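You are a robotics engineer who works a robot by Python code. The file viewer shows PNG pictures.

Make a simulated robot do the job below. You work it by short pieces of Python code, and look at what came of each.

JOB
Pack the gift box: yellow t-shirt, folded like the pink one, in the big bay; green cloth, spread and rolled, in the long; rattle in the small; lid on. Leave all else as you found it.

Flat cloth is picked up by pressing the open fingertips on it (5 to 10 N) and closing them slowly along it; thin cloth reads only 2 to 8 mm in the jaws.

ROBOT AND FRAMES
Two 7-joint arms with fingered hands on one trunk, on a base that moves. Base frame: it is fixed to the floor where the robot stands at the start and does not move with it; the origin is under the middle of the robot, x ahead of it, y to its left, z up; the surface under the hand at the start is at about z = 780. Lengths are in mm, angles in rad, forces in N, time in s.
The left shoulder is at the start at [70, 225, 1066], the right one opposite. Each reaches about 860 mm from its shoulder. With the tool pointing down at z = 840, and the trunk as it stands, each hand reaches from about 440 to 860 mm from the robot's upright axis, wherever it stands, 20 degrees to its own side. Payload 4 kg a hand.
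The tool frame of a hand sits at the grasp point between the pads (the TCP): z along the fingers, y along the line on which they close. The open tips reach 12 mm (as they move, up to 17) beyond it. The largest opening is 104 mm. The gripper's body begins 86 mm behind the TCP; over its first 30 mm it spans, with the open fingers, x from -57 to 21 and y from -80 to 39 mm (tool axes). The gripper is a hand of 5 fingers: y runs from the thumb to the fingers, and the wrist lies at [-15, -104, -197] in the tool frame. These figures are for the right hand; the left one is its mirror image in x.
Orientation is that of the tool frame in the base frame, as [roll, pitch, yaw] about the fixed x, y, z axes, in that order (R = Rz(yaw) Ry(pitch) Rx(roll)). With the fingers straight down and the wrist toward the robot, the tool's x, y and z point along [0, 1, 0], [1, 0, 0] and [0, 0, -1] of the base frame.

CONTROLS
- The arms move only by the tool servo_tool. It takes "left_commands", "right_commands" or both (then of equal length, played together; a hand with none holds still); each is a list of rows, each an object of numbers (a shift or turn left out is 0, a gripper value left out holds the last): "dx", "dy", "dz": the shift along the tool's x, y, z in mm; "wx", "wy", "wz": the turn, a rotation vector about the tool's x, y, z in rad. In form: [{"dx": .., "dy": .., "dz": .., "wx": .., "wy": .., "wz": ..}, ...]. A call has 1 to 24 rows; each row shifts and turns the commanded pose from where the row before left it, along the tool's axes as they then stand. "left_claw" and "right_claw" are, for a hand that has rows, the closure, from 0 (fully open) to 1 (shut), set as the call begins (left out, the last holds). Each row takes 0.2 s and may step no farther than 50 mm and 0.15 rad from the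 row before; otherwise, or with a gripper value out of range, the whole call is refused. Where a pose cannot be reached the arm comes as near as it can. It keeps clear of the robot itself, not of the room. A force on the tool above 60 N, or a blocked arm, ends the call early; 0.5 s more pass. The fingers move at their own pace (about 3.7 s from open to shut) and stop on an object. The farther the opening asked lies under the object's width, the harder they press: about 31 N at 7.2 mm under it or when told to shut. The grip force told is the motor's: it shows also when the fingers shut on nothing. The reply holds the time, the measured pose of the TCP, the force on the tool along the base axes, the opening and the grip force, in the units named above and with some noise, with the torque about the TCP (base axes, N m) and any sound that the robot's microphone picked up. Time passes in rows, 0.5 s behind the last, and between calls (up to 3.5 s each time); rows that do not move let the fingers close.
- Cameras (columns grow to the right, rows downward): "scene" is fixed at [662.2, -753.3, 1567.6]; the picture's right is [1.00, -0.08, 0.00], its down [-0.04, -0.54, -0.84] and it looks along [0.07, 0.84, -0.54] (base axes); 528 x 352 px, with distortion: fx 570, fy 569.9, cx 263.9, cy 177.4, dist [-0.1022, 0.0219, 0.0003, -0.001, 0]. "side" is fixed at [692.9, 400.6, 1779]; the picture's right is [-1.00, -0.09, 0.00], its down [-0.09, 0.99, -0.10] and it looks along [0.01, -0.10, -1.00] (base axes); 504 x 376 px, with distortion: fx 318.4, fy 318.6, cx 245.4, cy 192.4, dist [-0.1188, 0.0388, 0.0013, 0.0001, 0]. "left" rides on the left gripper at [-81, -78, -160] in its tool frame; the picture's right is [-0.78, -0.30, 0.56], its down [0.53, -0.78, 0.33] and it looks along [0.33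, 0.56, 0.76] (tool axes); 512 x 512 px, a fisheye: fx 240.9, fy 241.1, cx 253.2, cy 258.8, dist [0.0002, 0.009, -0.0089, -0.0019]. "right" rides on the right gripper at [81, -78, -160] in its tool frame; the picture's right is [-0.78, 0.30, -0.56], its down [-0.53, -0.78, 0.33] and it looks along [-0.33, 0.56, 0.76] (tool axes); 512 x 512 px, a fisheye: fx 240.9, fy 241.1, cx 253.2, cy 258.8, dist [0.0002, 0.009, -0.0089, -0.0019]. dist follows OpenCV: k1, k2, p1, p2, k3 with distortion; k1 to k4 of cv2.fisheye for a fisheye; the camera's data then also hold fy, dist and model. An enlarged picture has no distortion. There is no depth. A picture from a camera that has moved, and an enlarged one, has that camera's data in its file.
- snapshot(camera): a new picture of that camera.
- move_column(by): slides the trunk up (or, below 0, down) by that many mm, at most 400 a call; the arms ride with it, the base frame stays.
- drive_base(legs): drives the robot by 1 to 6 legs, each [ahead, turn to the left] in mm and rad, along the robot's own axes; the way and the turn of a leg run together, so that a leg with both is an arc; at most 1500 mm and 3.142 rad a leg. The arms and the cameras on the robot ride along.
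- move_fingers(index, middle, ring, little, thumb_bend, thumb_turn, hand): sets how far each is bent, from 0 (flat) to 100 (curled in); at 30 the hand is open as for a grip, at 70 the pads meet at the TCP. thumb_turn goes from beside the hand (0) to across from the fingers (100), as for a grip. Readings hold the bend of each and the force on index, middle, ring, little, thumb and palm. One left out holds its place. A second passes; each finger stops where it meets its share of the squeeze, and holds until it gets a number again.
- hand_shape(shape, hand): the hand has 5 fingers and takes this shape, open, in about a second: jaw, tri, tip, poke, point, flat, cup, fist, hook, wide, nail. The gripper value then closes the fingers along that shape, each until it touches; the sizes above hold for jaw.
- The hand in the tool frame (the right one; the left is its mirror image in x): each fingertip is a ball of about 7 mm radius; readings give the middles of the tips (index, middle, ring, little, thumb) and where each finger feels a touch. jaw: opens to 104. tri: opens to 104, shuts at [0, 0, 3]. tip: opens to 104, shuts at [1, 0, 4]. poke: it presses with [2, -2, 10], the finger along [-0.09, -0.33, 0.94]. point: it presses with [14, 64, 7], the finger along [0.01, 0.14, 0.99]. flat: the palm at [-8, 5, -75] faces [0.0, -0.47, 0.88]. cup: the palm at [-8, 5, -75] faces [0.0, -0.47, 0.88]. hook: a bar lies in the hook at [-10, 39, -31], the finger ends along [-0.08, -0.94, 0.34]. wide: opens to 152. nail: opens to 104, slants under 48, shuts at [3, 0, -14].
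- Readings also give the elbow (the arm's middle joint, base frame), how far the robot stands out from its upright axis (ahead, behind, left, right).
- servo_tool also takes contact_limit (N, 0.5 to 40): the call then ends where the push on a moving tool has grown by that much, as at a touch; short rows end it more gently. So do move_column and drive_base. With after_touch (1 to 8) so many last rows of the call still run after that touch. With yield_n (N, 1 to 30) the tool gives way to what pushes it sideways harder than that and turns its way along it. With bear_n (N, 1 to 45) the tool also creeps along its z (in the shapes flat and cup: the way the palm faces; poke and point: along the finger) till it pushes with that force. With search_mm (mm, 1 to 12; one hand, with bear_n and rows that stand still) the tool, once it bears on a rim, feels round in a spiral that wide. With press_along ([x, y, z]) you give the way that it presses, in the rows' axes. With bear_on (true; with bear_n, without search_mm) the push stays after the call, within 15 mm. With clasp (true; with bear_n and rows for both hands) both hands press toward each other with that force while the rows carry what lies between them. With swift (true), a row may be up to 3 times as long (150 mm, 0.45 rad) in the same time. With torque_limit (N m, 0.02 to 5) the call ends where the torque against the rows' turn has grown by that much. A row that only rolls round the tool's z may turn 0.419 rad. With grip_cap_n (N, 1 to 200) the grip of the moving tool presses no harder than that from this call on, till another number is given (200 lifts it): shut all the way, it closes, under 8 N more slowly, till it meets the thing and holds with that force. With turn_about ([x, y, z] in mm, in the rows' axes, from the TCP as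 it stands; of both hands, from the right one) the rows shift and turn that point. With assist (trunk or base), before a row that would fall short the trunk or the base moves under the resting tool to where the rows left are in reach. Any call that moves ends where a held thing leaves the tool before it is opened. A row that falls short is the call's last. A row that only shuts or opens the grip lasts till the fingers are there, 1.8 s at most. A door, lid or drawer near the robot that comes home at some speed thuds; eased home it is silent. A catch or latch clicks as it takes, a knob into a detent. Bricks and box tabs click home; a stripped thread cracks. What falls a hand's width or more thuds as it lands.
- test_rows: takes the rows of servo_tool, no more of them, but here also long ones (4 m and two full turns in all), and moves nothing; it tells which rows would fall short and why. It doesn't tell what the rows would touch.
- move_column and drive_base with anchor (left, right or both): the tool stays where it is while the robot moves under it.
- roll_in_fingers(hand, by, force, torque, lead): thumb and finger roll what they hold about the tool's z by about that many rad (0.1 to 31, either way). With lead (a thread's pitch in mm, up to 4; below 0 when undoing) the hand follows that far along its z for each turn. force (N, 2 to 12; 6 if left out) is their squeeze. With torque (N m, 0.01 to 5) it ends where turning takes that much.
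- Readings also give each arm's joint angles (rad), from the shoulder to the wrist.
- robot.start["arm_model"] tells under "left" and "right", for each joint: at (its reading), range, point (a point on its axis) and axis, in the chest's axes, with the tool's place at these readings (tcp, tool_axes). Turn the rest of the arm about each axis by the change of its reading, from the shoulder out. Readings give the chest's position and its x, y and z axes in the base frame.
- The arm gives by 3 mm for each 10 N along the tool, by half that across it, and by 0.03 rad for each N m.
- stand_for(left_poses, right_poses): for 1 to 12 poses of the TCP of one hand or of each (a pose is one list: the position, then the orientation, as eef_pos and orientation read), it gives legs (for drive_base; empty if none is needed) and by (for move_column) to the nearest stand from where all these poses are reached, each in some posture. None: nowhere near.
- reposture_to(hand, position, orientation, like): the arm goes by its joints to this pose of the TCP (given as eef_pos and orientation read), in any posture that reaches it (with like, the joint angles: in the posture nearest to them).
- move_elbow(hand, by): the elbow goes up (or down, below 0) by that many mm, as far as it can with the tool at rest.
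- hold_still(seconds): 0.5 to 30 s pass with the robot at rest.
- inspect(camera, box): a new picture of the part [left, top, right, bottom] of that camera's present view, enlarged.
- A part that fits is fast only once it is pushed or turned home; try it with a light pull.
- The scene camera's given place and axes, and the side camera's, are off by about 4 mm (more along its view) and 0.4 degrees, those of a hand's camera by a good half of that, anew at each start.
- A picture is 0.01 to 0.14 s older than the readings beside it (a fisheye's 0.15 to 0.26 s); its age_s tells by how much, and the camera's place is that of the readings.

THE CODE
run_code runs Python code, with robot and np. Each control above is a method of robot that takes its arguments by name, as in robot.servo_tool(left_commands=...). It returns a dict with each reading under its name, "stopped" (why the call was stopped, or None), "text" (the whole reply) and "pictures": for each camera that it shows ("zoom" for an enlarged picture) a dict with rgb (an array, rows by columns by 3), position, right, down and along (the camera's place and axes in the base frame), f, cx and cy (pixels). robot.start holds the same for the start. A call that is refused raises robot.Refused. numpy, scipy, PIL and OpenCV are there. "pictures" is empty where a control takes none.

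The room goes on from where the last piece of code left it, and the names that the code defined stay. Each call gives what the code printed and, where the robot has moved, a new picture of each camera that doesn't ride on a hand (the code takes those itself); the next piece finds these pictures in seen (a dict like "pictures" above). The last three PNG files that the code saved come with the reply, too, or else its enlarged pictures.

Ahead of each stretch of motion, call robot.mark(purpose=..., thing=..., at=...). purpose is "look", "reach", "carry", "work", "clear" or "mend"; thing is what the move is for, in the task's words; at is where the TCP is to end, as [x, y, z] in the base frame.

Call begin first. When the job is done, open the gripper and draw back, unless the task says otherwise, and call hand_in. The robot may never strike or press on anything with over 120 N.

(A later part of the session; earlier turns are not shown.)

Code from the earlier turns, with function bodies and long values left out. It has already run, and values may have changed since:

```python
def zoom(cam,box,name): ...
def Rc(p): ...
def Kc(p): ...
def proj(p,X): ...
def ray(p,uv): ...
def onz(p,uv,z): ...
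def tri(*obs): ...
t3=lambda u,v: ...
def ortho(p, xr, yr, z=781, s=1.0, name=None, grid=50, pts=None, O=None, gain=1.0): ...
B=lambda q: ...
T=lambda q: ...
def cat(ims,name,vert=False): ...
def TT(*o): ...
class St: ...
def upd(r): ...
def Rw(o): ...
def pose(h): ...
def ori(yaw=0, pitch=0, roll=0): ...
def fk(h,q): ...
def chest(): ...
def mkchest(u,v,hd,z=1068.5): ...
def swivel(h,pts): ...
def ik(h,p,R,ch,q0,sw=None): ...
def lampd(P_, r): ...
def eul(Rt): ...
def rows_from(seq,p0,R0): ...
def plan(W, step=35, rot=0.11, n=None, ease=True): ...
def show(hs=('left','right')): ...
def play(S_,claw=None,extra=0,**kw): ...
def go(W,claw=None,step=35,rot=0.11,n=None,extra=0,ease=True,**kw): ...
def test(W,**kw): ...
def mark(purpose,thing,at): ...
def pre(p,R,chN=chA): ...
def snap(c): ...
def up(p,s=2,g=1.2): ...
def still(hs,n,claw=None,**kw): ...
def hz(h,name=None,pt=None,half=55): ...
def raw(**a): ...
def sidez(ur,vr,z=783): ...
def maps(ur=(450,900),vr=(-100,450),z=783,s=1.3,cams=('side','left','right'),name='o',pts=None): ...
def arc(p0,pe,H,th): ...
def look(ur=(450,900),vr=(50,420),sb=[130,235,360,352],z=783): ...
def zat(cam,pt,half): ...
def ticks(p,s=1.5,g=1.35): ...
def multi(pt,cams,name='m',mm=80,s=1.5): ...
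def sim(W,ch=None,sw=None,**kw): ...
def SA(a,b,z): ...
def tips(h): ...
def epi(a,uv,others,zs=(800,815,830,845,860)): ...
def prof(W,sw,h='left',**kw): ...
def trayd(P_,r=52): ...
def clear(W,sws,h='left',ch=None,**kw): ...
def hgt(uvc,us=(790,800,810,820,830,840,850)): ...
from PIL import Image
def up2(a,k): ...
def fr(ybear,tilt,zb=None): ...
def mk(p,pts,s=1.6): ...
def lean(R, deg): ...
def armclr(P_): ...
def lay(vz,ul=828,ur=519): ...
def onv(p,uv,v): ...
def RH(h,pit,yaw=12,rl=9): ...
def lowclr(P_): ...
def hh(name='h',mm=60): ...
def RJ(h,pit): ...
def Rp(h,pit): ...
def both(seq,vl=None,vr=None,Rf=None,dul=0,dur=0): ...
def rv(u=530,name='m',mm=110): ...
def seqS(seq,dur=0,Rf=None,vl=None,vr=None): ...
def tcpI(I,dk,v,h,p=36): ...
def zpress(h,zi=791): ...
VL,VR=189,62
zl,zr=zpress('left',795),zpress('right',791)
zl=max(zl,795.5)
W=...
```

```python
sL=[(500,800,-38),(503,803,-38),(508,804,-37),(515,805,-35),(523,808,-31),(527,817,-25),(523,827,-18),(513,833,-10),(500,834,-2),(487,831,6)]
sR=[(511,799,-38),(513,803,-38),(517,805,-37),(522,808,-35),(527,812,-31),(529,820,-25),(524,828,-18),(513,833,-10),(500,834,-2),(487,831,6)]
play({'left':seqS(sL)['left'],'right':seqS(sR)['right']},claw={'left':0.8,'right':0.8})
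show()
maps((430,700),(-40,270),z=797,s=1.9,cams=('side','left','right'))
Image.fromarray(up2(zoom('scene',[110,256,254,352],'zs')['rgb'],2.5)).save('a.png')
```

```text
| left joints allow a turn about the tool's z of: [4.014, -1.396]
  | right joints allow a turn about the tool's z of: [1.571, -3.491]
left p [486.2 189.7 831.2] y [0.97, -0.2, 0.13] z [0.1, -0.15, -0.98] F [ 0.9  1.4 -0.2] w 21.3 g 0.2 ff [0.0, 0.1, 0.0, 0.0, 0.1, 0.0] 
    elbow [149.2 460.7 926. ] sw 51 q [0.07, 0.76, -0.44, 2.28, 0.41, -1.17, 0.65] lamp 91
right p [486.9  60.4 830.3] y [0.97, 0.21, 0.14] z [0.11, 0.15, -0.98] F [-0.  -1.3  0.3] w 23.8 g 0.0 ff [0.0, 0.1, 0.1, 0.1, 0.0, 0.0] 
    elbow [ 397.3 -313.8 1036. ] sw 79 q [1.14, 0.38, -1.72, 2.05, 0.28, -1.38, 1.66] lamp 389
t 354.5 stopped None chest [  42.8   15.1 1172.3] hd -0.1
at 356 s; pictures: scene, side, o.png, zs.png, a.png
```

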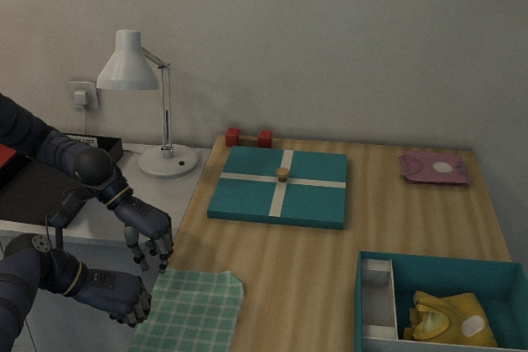

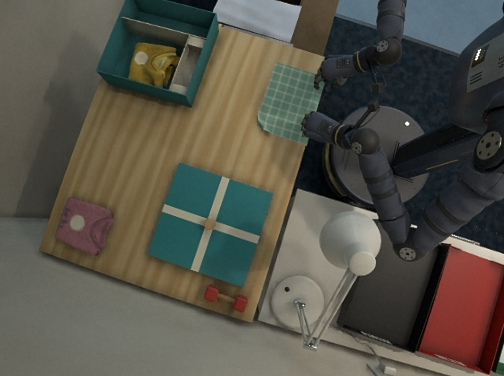

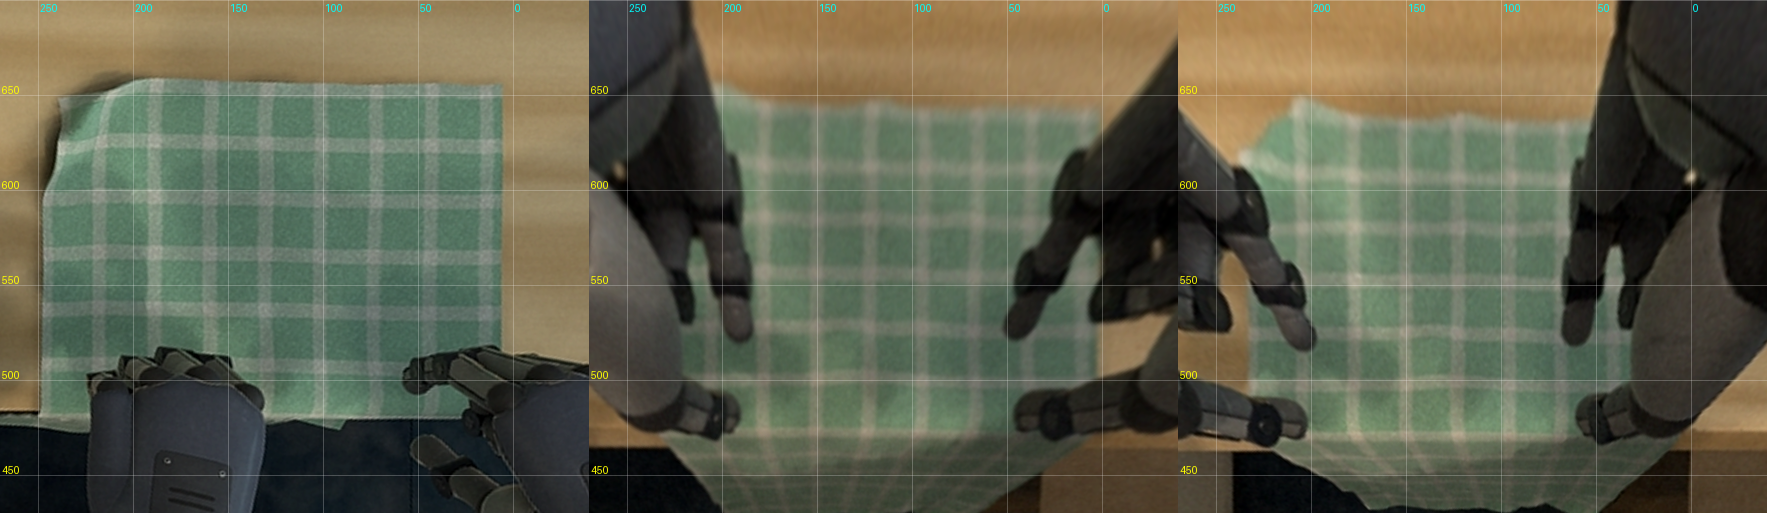

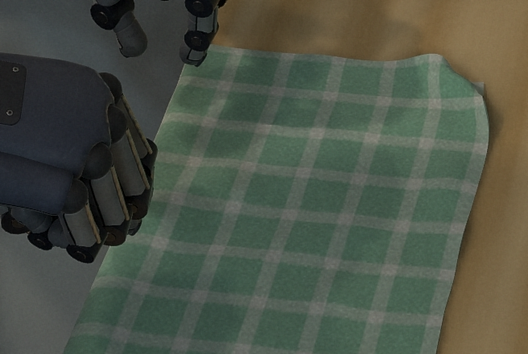

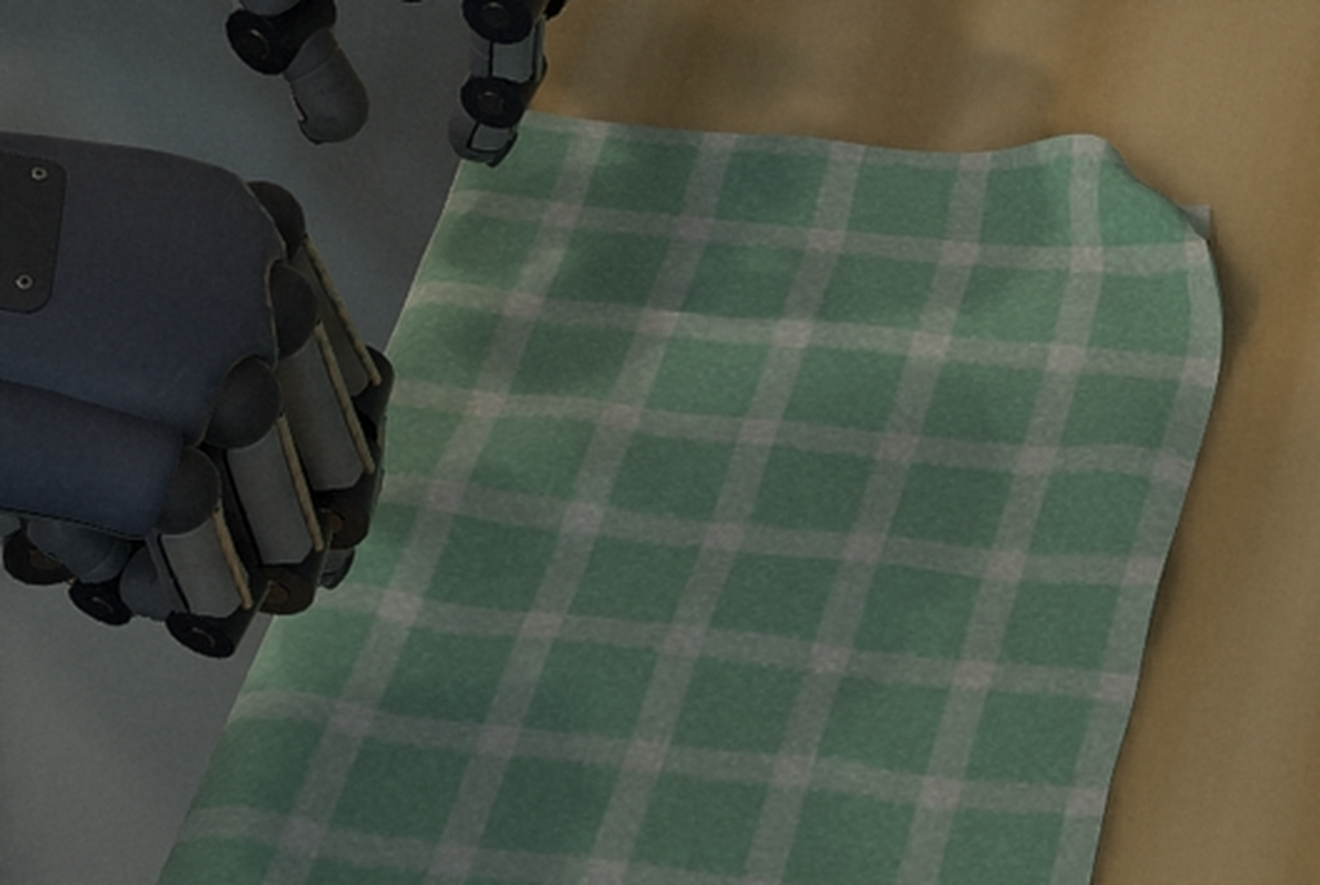

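```python
multi((478,125,700),['left','right'],'m',mm=150,s=1.5)
maps((430,700),(-40,270),z=783,s=1.5,cams=('side',))
W=both([(560,835,12),(645,822,20),(652,800,20),(815,799,20)],vl=180,vr=62)
clear(W,[30,40,50,60]); sim(W); print(test(W)['text'][:200])
```

```text
sw,lamp,low,-err [(30, 109.0, 40.0, -0.0), (40, 90.0, 60.0, -0.0), (50, 68.0, 88.0, -0.0), (60, 43.0, 108.0, -0.0)] q [0.93, 0.4, -0.99, 0.93, 0.72, -0.43, 0.34]
left maxerr 0.0 sw 42..49 lamp min 85 elbow zmin 905 q [0.83, 0.31, -0.68, 0.93, 0.66, -0.52, 0.11]
right maxerr 0.0 sw 81..93 lamp min 381 elbow zmin 1036 q [1.23, -0.06, -1.75, 0.58, 0.5, -0.39, 1.27]
12 rows: every row is in reach
left fingertips at the last pose, as now bent (base frame): [[851.0, -1.0, 801.0], [820.0, 26.0, 839.0], [823.0, 44.0, 844.0], [825.0, 56.0, 850.0], [820.0, 13.0, 788.0]]
right fingertips at the last pose, as now bent (base frame): [[829.0, -106.0, 801.0], [790.0, -119.0, 840.0], [785.0, -137.0, 846.0], [782.0, -148.0, 851.0], [794.0, -107.0, 789.0]]
every row is in reach
left fingertips at the last pose, as now bent (base frame): [[851.0, -1.0, 801.0], [820.0, 26.0, 839.0], [823.0, 44.0, 844.0], [825.0, 56.0, 850.0], [820.0, 13.0, 788.0]]
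right f
at 357 s; pictures: scene, side, m.png, o.png
```

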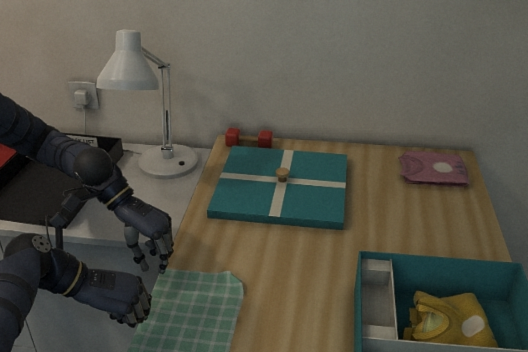

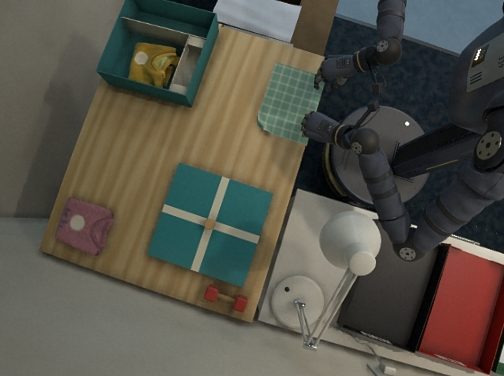

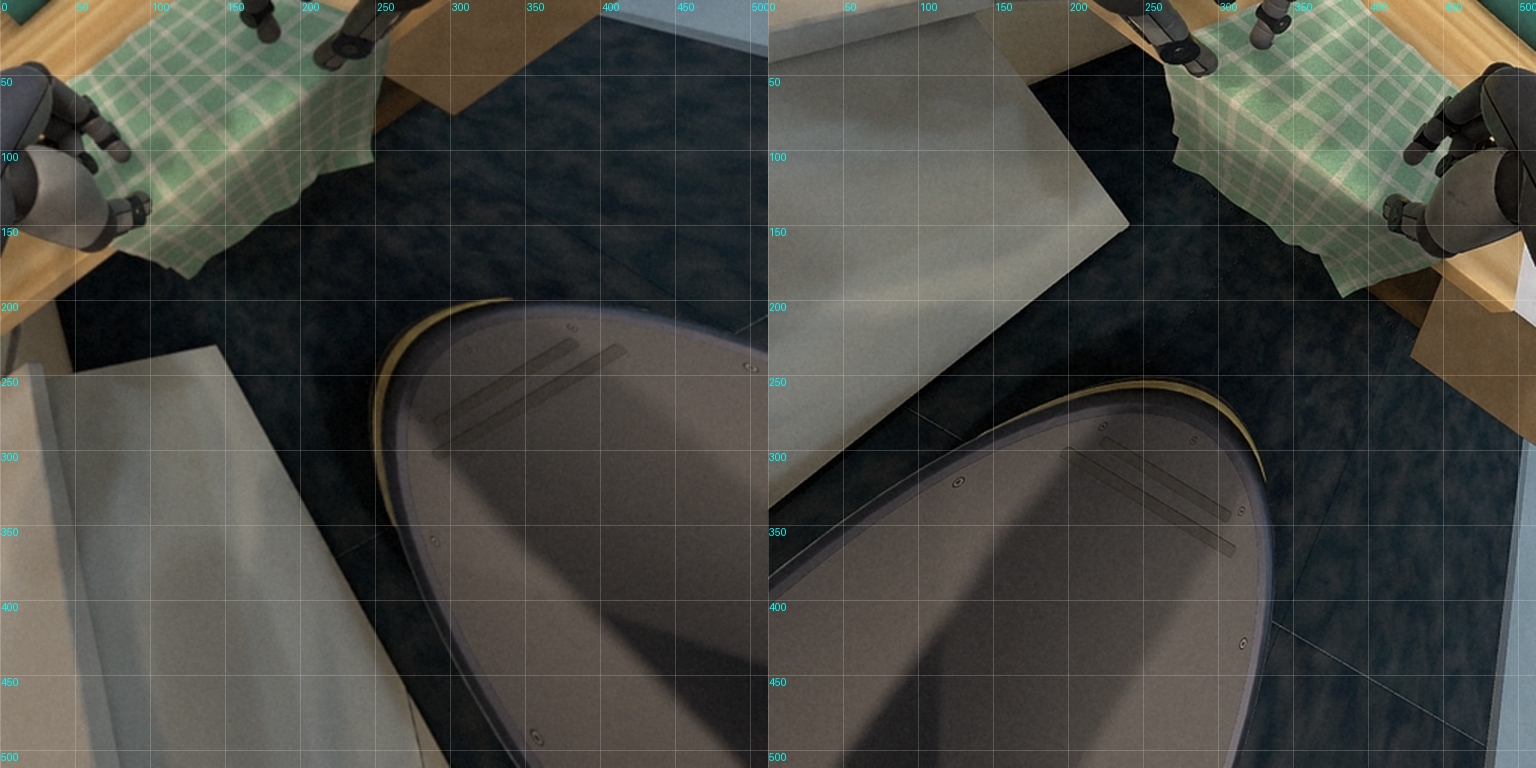

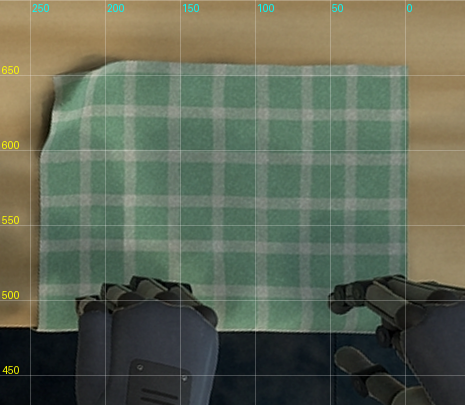

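```python
mark('mend','green cloth',(811,62,799))
go(both([(570,836,13),(636,822,20),(647,799.5,20)],vl=178,vr=64),step=30)
show(); print(tips('left')[[0,4]],tips('right')[[0,4]])
zl=pose('left')[0][2]-(tips('left')[4][2]-790); zr=pose('right')[0][2]-(tips('right')[4][2]-790)
go({'left':[((660,178,zl),Rp('left',20)),((809,178,zl),Rp('left',20))],'right':[((660,64,zr),Rp('right',20)),((812,64,zr),Rp('right',20))]},step=18)
show(); print(tips('left')[[0,4]],tips('right')[[0,4]])
maps((430,870),(-40,270),z=783,s=1.5,cams=('side','left','right'))
```

```text
| left joints allow a turn about the tool's z of: [3.491, -1.222]
  | right joints allow a turn about the tool's z of: [1.92, -2.967]
left p [646.7 176.7 799.5] y [0.91, -0.21, 0.36] z [0.34, -0.16, -0.93] F [-0.  -0.9  3.2] w 21.3 g 0.1 ff [0.1, 0.0, 0.1, 0.1, 0.0, 0.1] 
    elbow [222.4 399.4 901. ] sw 43 q [0.33, 0.54, -0.54, 1.75, 0.3, -0.77, 0.46] lamp 122
right p [647.4  63.8 799.8] y [0.91, 0.21, 0.37] z [0.34, 0.16, -0.93] F [ 1.  -0.2  2.6] w 23.8 g 0.1 ff [0.0, 0.1, 0.1, 0.1, 0.1, 0.0] 
    elbow [ 404.  -287.9 1033. ] sw 85 q [1.14, 0.3, -1.73, 1.54, 0.06, -0.98, 1.63] lamp 415
t 358.5 stopped None chest [  43.    14.9 1172.1] hd -0.1
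[[664.2 171.9 801.9]
 [632.1 180.6 790. ]] [[664.8  68.  802.9]
 [630.7  60.7 790.9]]
  | left joints allow a turn about the tool's z of: [0.175, -1.571]
  | right joints allow a turn about the tool's z of: [0.524, -0.175]
left p [808.2 178.5 800.1] y [0.91, -0.21, 0.36] z [0.33, -0.16, -0.93] F [-0.5  0.2  3. ] w 22.2 g 0.1 ff [0.1, 0.0, 0.1, 0.1, 0.1, 0.1] 
    elbow [354.1 332.2 962. ] sw 43 q [0.81, 0.32, -0.68, 0.97, 0.65, -0.53, 0.13] lamp 85
right p [811.6  64.  799.3] y [0.91, 0.2, 0.36] z [0.34, 0.16, -0.93] F [-2.3  0.4  3. ] w 23.8 g 0.1 ff [0.0, 0.0, 0.0, 0.0, 0.1, 0.0] 
    elbow [ 420.3 -171.  1055. ] sw 93 q [1.23, -0.06, -1.75, 0.59, 0.48, -0.4, 1.3] lamp 474
t 361.2 stopped None chest [  42.3   14.9 1172.5] hd -0.1
[[825.7 173.6 802.4]
 [793.  181.6 790.8]] [[829.1  68.2 802.3]
 [796.5  61.  790.3]]
at 361 s; pictures: scene, side, o.png
```

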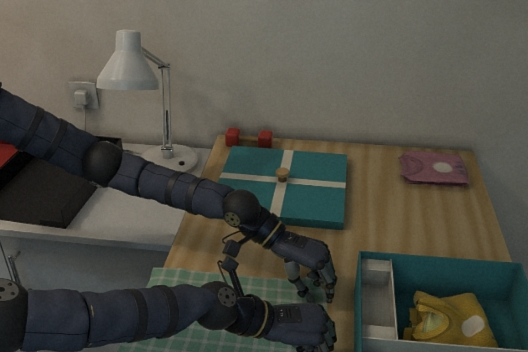

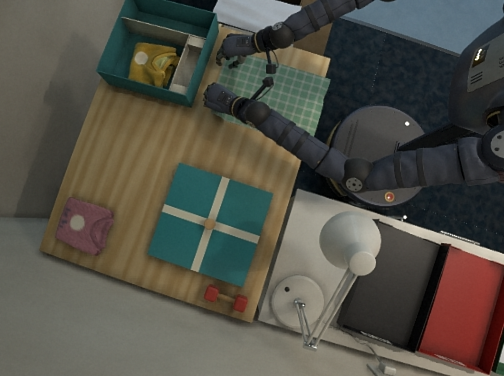

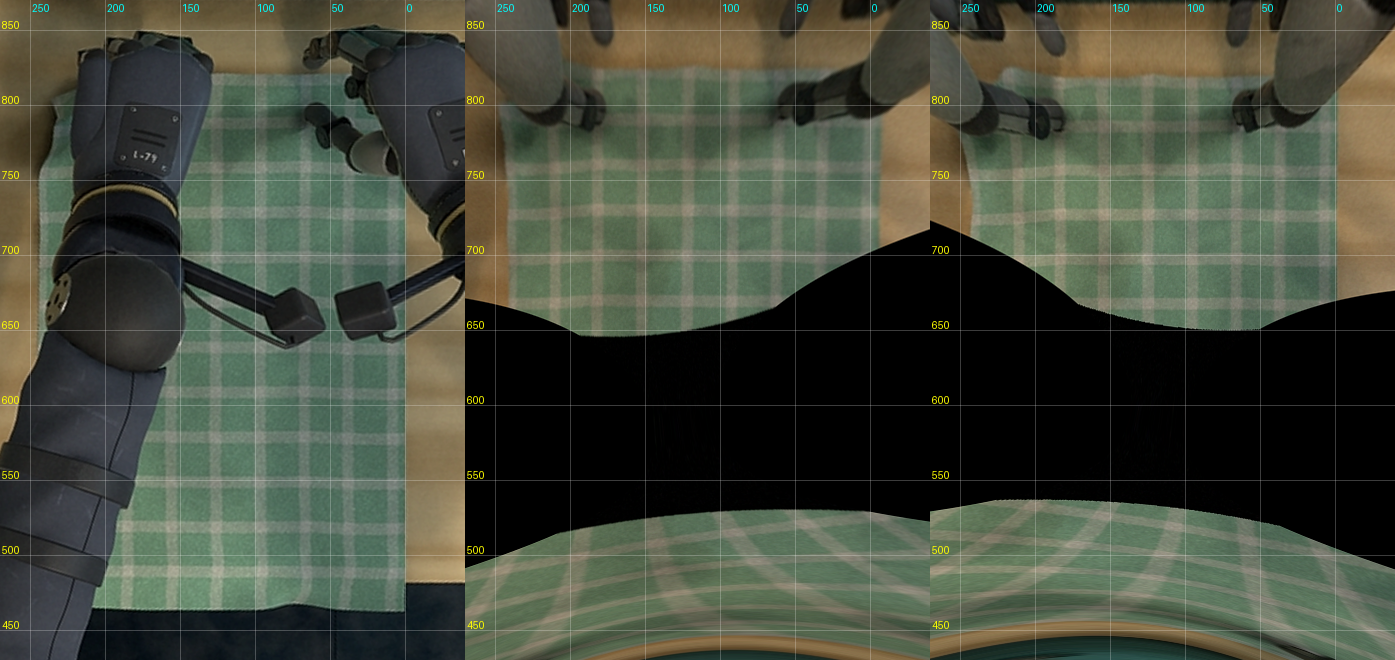

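```python
mark('reach','green cloth',(475,58,789))
VL,VR=187,58
W={'left':[((800,180,822),Rp('left',19)),((640,185,835),Rp('left',16)),((490,VL,824),Rp('left',20)),((466,VL,796),Rp('left',32)),((474,VL,782),Rp('left',36)),((491.7,VL,782),Rp('left',36))],
   'right':[((803,61,822),Rp('right',19)),((640,58,835),Rp('right',16)),((490,VR,824),Rp('right',20)),((466,VR,796),Rp('right',32)),((474,VR,782),Rp('right',36)),((491.7,VR,782),Rp('right',36))]}
clear(W,[35,45,55])
go(W,claw={'left':0.55,'right':0.55},step=32)
show(); print(tips('left')[[0,4]],tips('right')[[0,4]])
hh(mm=60)
maps((430,560),(-40,270),z=783,s=1.9,cams=('side','left','right'))
```

```text
sw,lamp,low,-err [(35, 94.0, 45.0, -0.0), (45, 70.0, 65.0, -0.0), (55, 43.0, 74.0, -0.0)] q [-0.24, 0.75, -0.55, 2.12, -0.71, -0.52, 1.26]
  | left joints allow a turn about the tool's z of: [1.745, -0.698]
  | right joints allow a turn about the tool's z of: [1.571, -2.094]
left p [493.6 186.3 778.8] y [0.77, -0.21, 0.6] z [0.58, -0.16, -0.8] F [ 0.3  1.2 -0.4] w 47.0 g 0.0 ff [0.0, 0.0, 0.0, 0.1, 0.0, 0.1] 
    elbow [ 27.7 397.2 893. ] sw 38 q [-0.37, 0.52, -0.32, 2.1, -0.4, -0.36, 0.77] lamp 206
right p [492.3  57.5 780.8] y [0.77, 0.21, 0.6] z [0.58, 0.16, -0.8] F [ 0.4 -1.8  2.3] w 47.7 g 0.1 ff [0.0, 0.1, 0.0, 0.1, 0.1, 0.0] 
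    elbow [ 369.4 -293.1  979. ] sw 79 q [0.96, 0.31, -2.0, 1.9, -0.52, -1.51, 1.87] lamp 431
t 365.1 stopped None chest [  43.7   15.1 1173.4] hd -0.1
[[519.5 179.7 794.7]
 [471.9 192.4 757.7]] [[518.5  64.5 796.1]
 [469.6  51.3 759.4]]
at 365 s; pictures: scene, side, h.png, o.png
```

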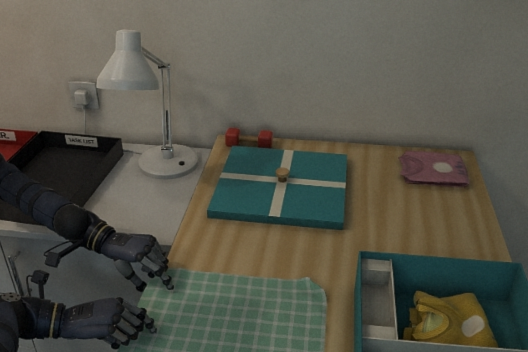

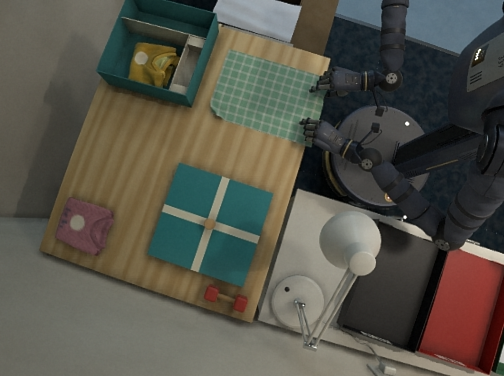

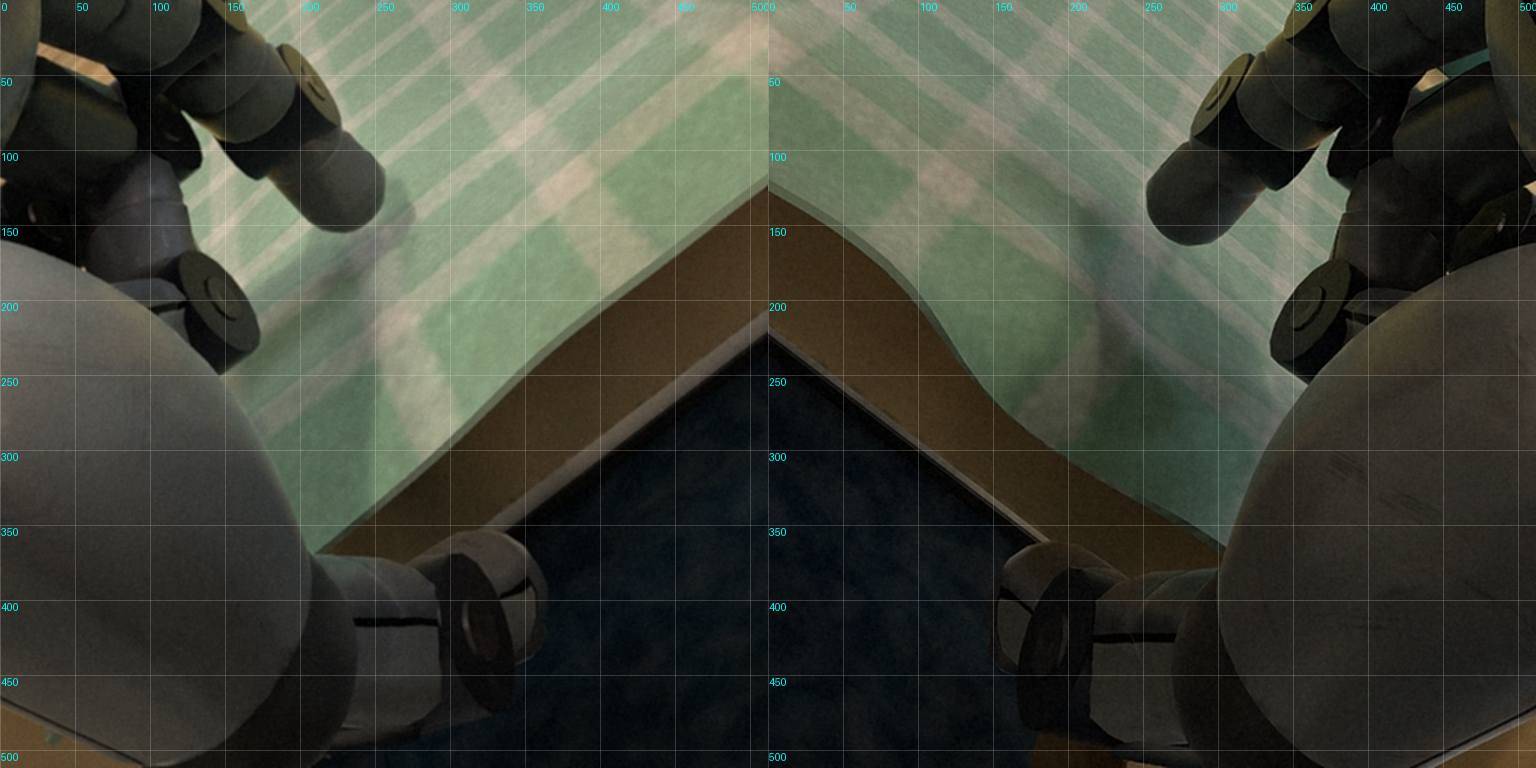

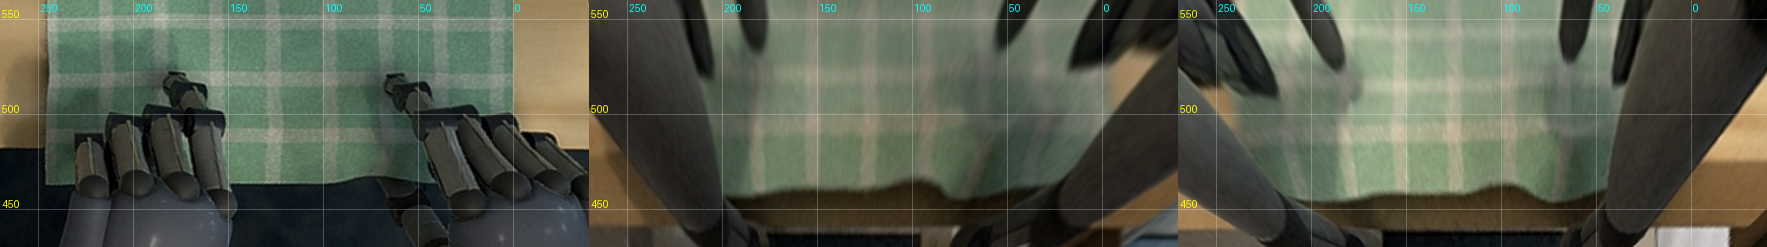

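```python
d1=[55.4,49.8,44.2,38.6,33,27.4,21.8,16.2,14,14]
I1=[(470.7+0.78*d,z) for d,z in zip(d1,[796,796,795.5,795,794.5,793.5,792,791.3,791.3,791.5])]
play({'left':tcpI(I1,d1,VL,'left'),'right':tcpI(I1,d1,VR,'right')},claw={'left':1.0,'right':1.0},grip_cap_n=9)
show(); print(tips('left')[[0,4]],tips('right')[[0,4]])
hh(mm=50)
maps((430,560),(-40,270),z=785,s=1.9,cams=('side',))
```

```text
| left joints allow a turn about the tool's z of: [1.047, -0.698]
  | right joints allow a turn about the tool's z of: [1.571, -2.094]
left p [473.8 186.  790.5] y [0.77, -0.21, 0.6] z [0.58, -0.15, -0.8] F [ 0.9 -0.9 -0.5] w 0.0 g 8.9 ff [0.1, 0.0, 0.1, 0.0, 0.0, 0.0] 
    elbow [  9.8 399.6 901. ] sw 38 q [-0.44, 0.52, -0.3, 2.17, -0.41, -0.38, 0.76] lamp 205
right p [473.6  58.  789.8] y [0.77, 0.21, 0.6] z [0.58, 0.16, -0.8] F [ 2.9 -1.8  1.6] w 0.0 g 3.8 ff [0.0, 0.1, 0.0, 0.1, 0.0, 0.1] 
    elbow [ 365.5 -294.   975. ] sw 77 q [0.94, 0.31, -2.0, 1.96, -0.54, -1.56, 1.83] lamp 429
t 367.6 stopped None chest [  43.2   15.  1173.3] hd -0.1
[[481.1 182.2 789.9]
 [470.2 186.7 782.7]] [[481.7  61.1 790.1]
 [470.2  57.1 780.5]]
at 369 s; pictures: scene, side, h.png, o.png
```

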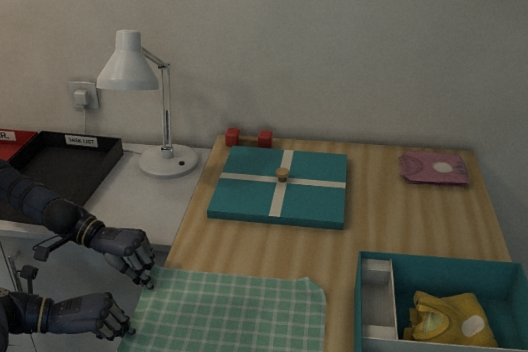

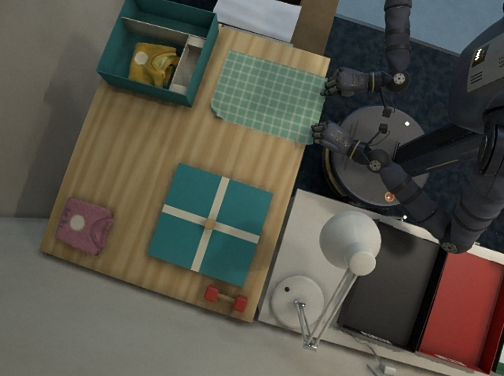

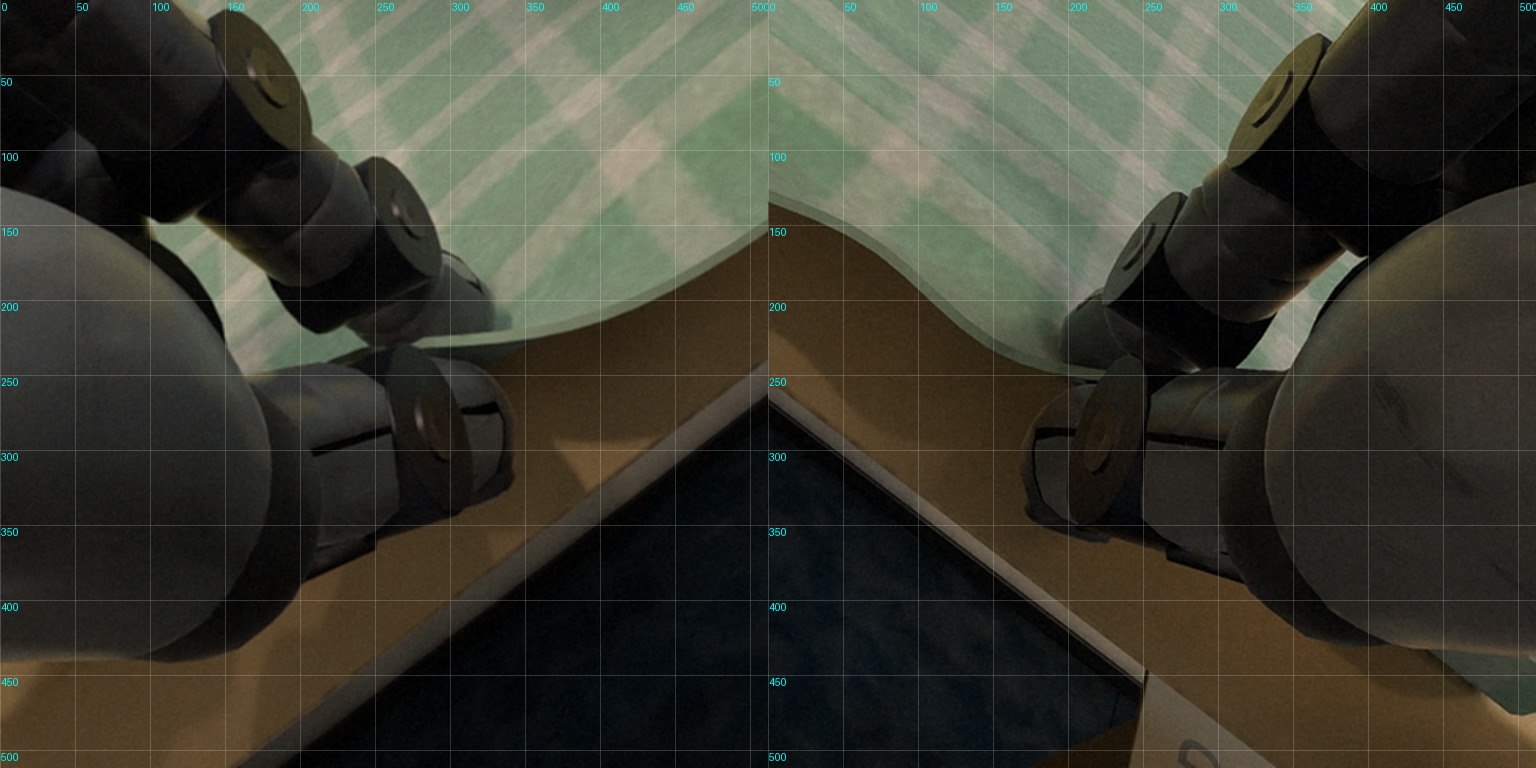

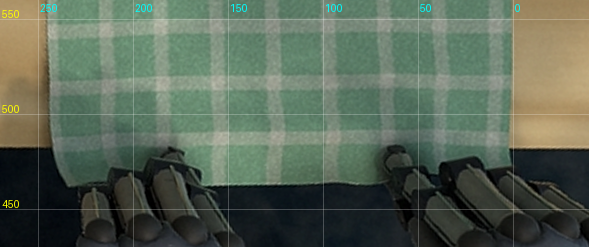

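```python
mark('work','green cloth',(543,58,804))
go(both([(480,808,24),(500,826,0),(527,824,-24),(543,804,-38)]),rot=0.135)
show()
maps((450,640),(-40,270),z=793,s=1.9,cams=('side','left','right'))
multi((530,122,795),['left','right'],'m',mm=110,s=1.5)
```

```text
| left joints allow a turn about the tool's z of: [1.571, -2.094]
  | right joints allow a turn about the tool's z of: [1.396, -1.571]
left p [542.4 187.4 804. ] y [0.79, -0.2, -0.58] z [-0.61, -0.16, -0.77] F [-1.   0.7  1.2] w 0.0 g 9.2 ff [0.1, 0.1, 0.0, 0.0, 0.1, 0.0] 
    elbow [309.6 393.3 952. ] sw 46 q [0.68, 0.52, -0.63, 1.5, 1.01, -1.69, 0.49] lamp 63
right p [542.7  57.6 804.4] y [0.79, 0.2, -0.58] z [-0.61, 0.16, -0.78] F [ 0.6  3.4 -0.5] w 0.0 g 8.9 ff [0.1, 0.1, 0.0, 0.1, 0.1, 0.0] 
    elbow [ 414.6 -270.3 1048. ] sw 77 q [1.18, 0.24, -1.48, 1.31, 1.35, -1.25, 0.97] lamp 436
t 372.5 stopped None chest [  43.6   14.9 1171.8] hd -0.1
at 375 s; pictures: scene, side, o.png, m.png
```

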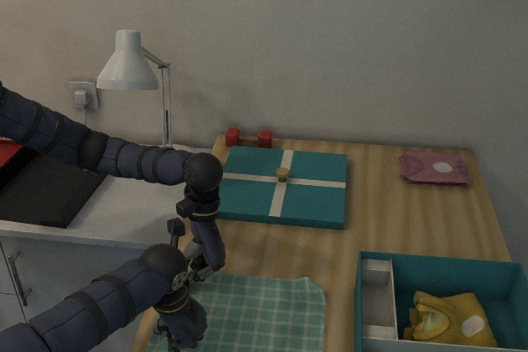

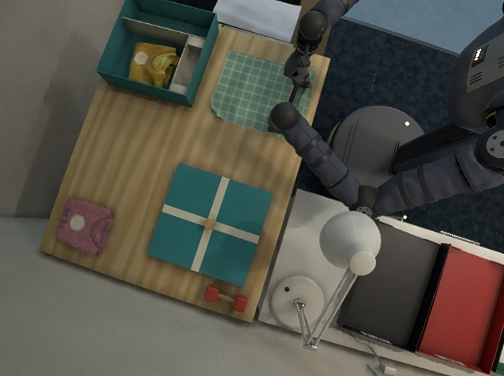

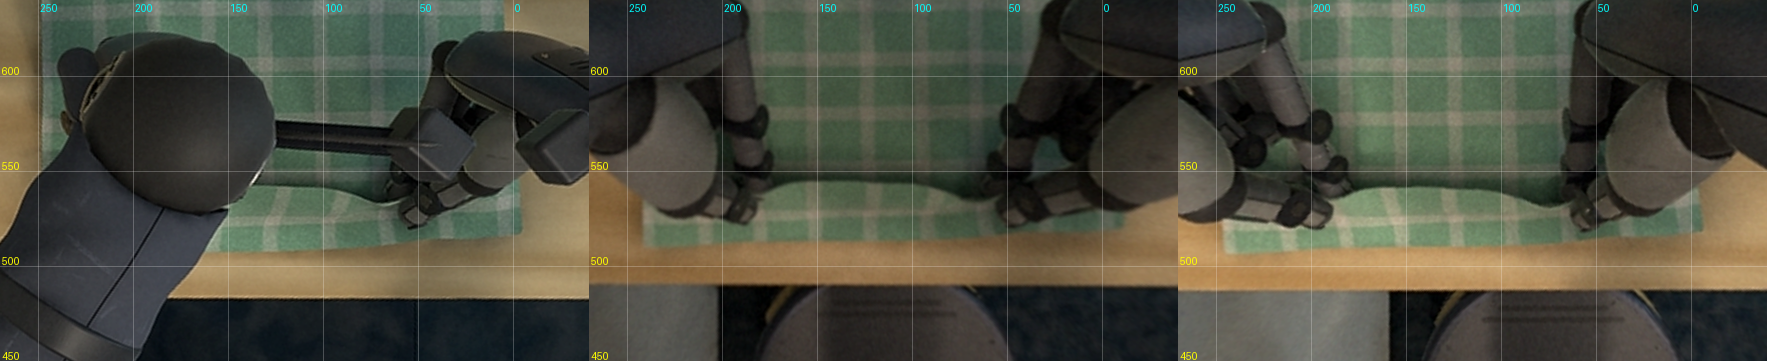

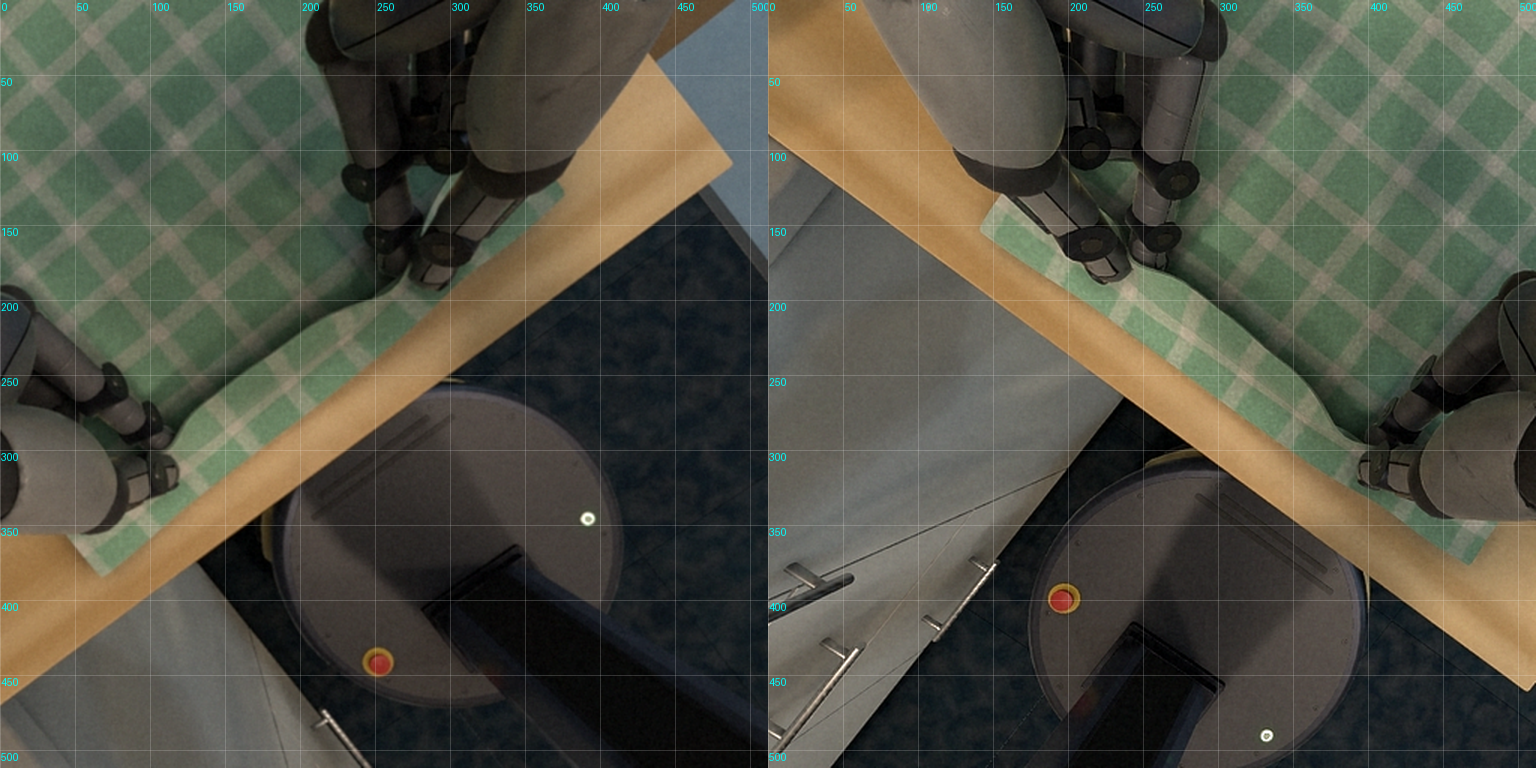

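```python
zl,zr=zpress('left'),zpress('right'); print(zl,zr)
W={'left':[((551,VL,799),Rp('left',-38)),((548,VL,zl),Rp('left',-38)),((504,VL,zl),Rp('left',-38))],
   'right':[((545,VR,799),Rp('right',-38)),((542,VR,zr),Rp('right',-38)),((496,VR,zr),Rp('right',-38))]}
go(W,step=10)
show()
maps((430,560),(-40,270),z=790,s=1.9,cams=('side','left','right'))
```

```text
796.1884131247131 795.8788944317139
  | left joints allow a turn about the tool's z of: [1.92, -2.443]
  | right joints allow a turn about the tool's z of: [1.571, -1.92]
left p [503.6 187.5 795.7] y [0.79, -0.2, -0.57] z [-0.6, -0.16, -0.78] F [-0.1  2.5  0.2] w 0.0 g 8.8 ff [0.1, 0.1, 0.0, 0.0, 0.0, 0.0] 
    elbow [279.2 411.4 940. ] sw 48 q [0.57, 0.58, -0.61, 1.67, 1.0, -1.68, 0.56] lamp 70
right p [496.2  57.6 795.2] y [0.79, 0.2, -0.57] z [-0.6, 0.15, -0.78] F [ 1.5  3.3 -1. ] w 0.0 g 9.0 ff [0.0, 0.1, 0.0, 0.0, 0.0, 0.1] 
    elbow [ 407.4 -289.2 1042. ] sw 78 q [1.16, 0.3, -1.52, 1.5, 1.28, -1.24, 1.11] lamp 418
t 380.6 stopped None chest [  43.2   14.9 1171.9] hd -0.1
at 381 s; pictures: scene, side, o.png
```

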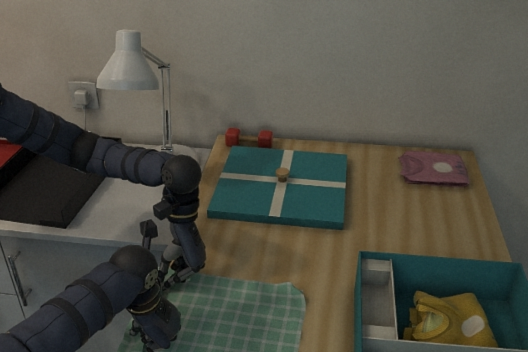

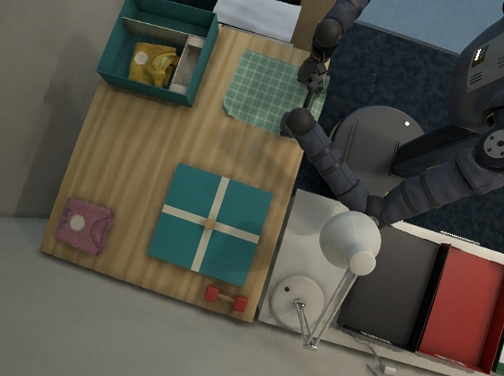

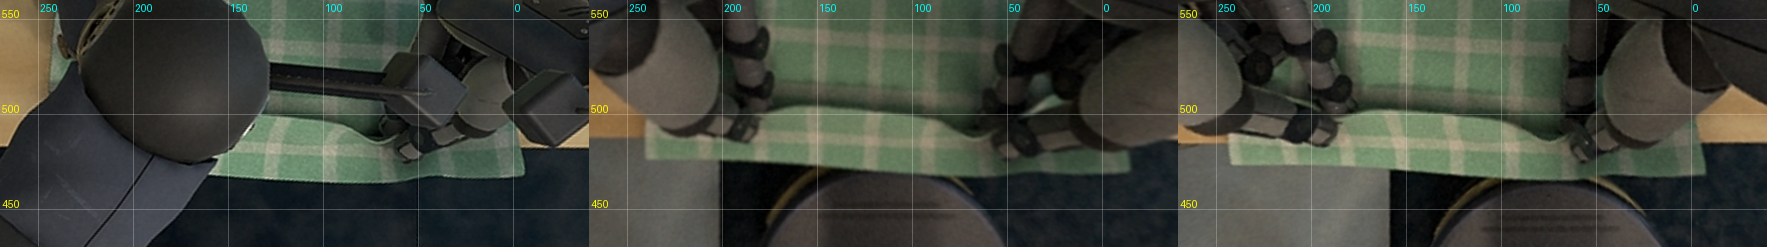

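```python
pl,_=pose('left'); pr,_=pose('right')
play({'left':[(np.array(p,float),Rp('left',-38)) for p in [(500,VL,794.7),(495,VL,794.7),(495,VL,798),(500,VL,800),(504,VL,800)]],
      'right':[(np.array(p,float),Rp('right',-38)) for p in [(495,VR,795),(493,VR,795),(493,VR,798.5),(498,VR,800),(502,VR,800)]]})
play(seqS([(504,801,-38),(505,803,-38),(509,805,-37),(515,807,-35),(521,811,-31),(524,818,-25),(520,824,-18),(511,827,-10),(499,827,-2),(487,825,6)],dur=-1),claw={'left':0.8,'right':0.8})
show()
maps((430,560),(-40,270),z=790,s=1.9,cams=('side','left','right'))
Image.fromarray(up2(zoom('scene',[110,262,246,352],'zs')['rgb'],2.5)).save('a.png')
```

```text
| left joints allow a turn about the tool's z of: [1.92, -2.269]
  | right joints allow a turn about the tool's z of: [1.571, -1.92]
  | left joints allow a turn about the tool's z of: [4.014, -1.396]
  | right joints allow a turn about the tool's z of: [1.571, -3.491]
left p [486.7 187.1 825.8] y [0.97, -0.2, 0.13] z [0.1, -0.16, -0.98] F [ 1.   0.6 -0.1] w 23.5 g 0.1 ff [0.0, 0.0, 0.0, 0.1, 0.0, 0.0] 
    elbow [156.2 471.3 937. ] sw 54 q [0.11, 0.8, -0.51, 2.27, 0.4, -1.13, 0.71] lamp 85
right p [485.3  57.8 825.4] y [0.97, 0.21, 0.14] z [0.11, 0.15, -0.98] F [-0.1 -0.8  1.6] w 24.2 g 0.1 ff [0.0, 0.1, 0.1, 0.0, 0.1, 0.0] 
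    elbow [ 396.7 -316.  1038. ] sw 80 q [1.15, 0.38, -1.74, 2.05, 0.27, -1.36, 1.68] lamp 393
t 384.9 stopped None chest [  42.9   15.1 1172.8] hd -0.1
at 385 s; pictures: scene, side, o.png, zs.png, a.png
```

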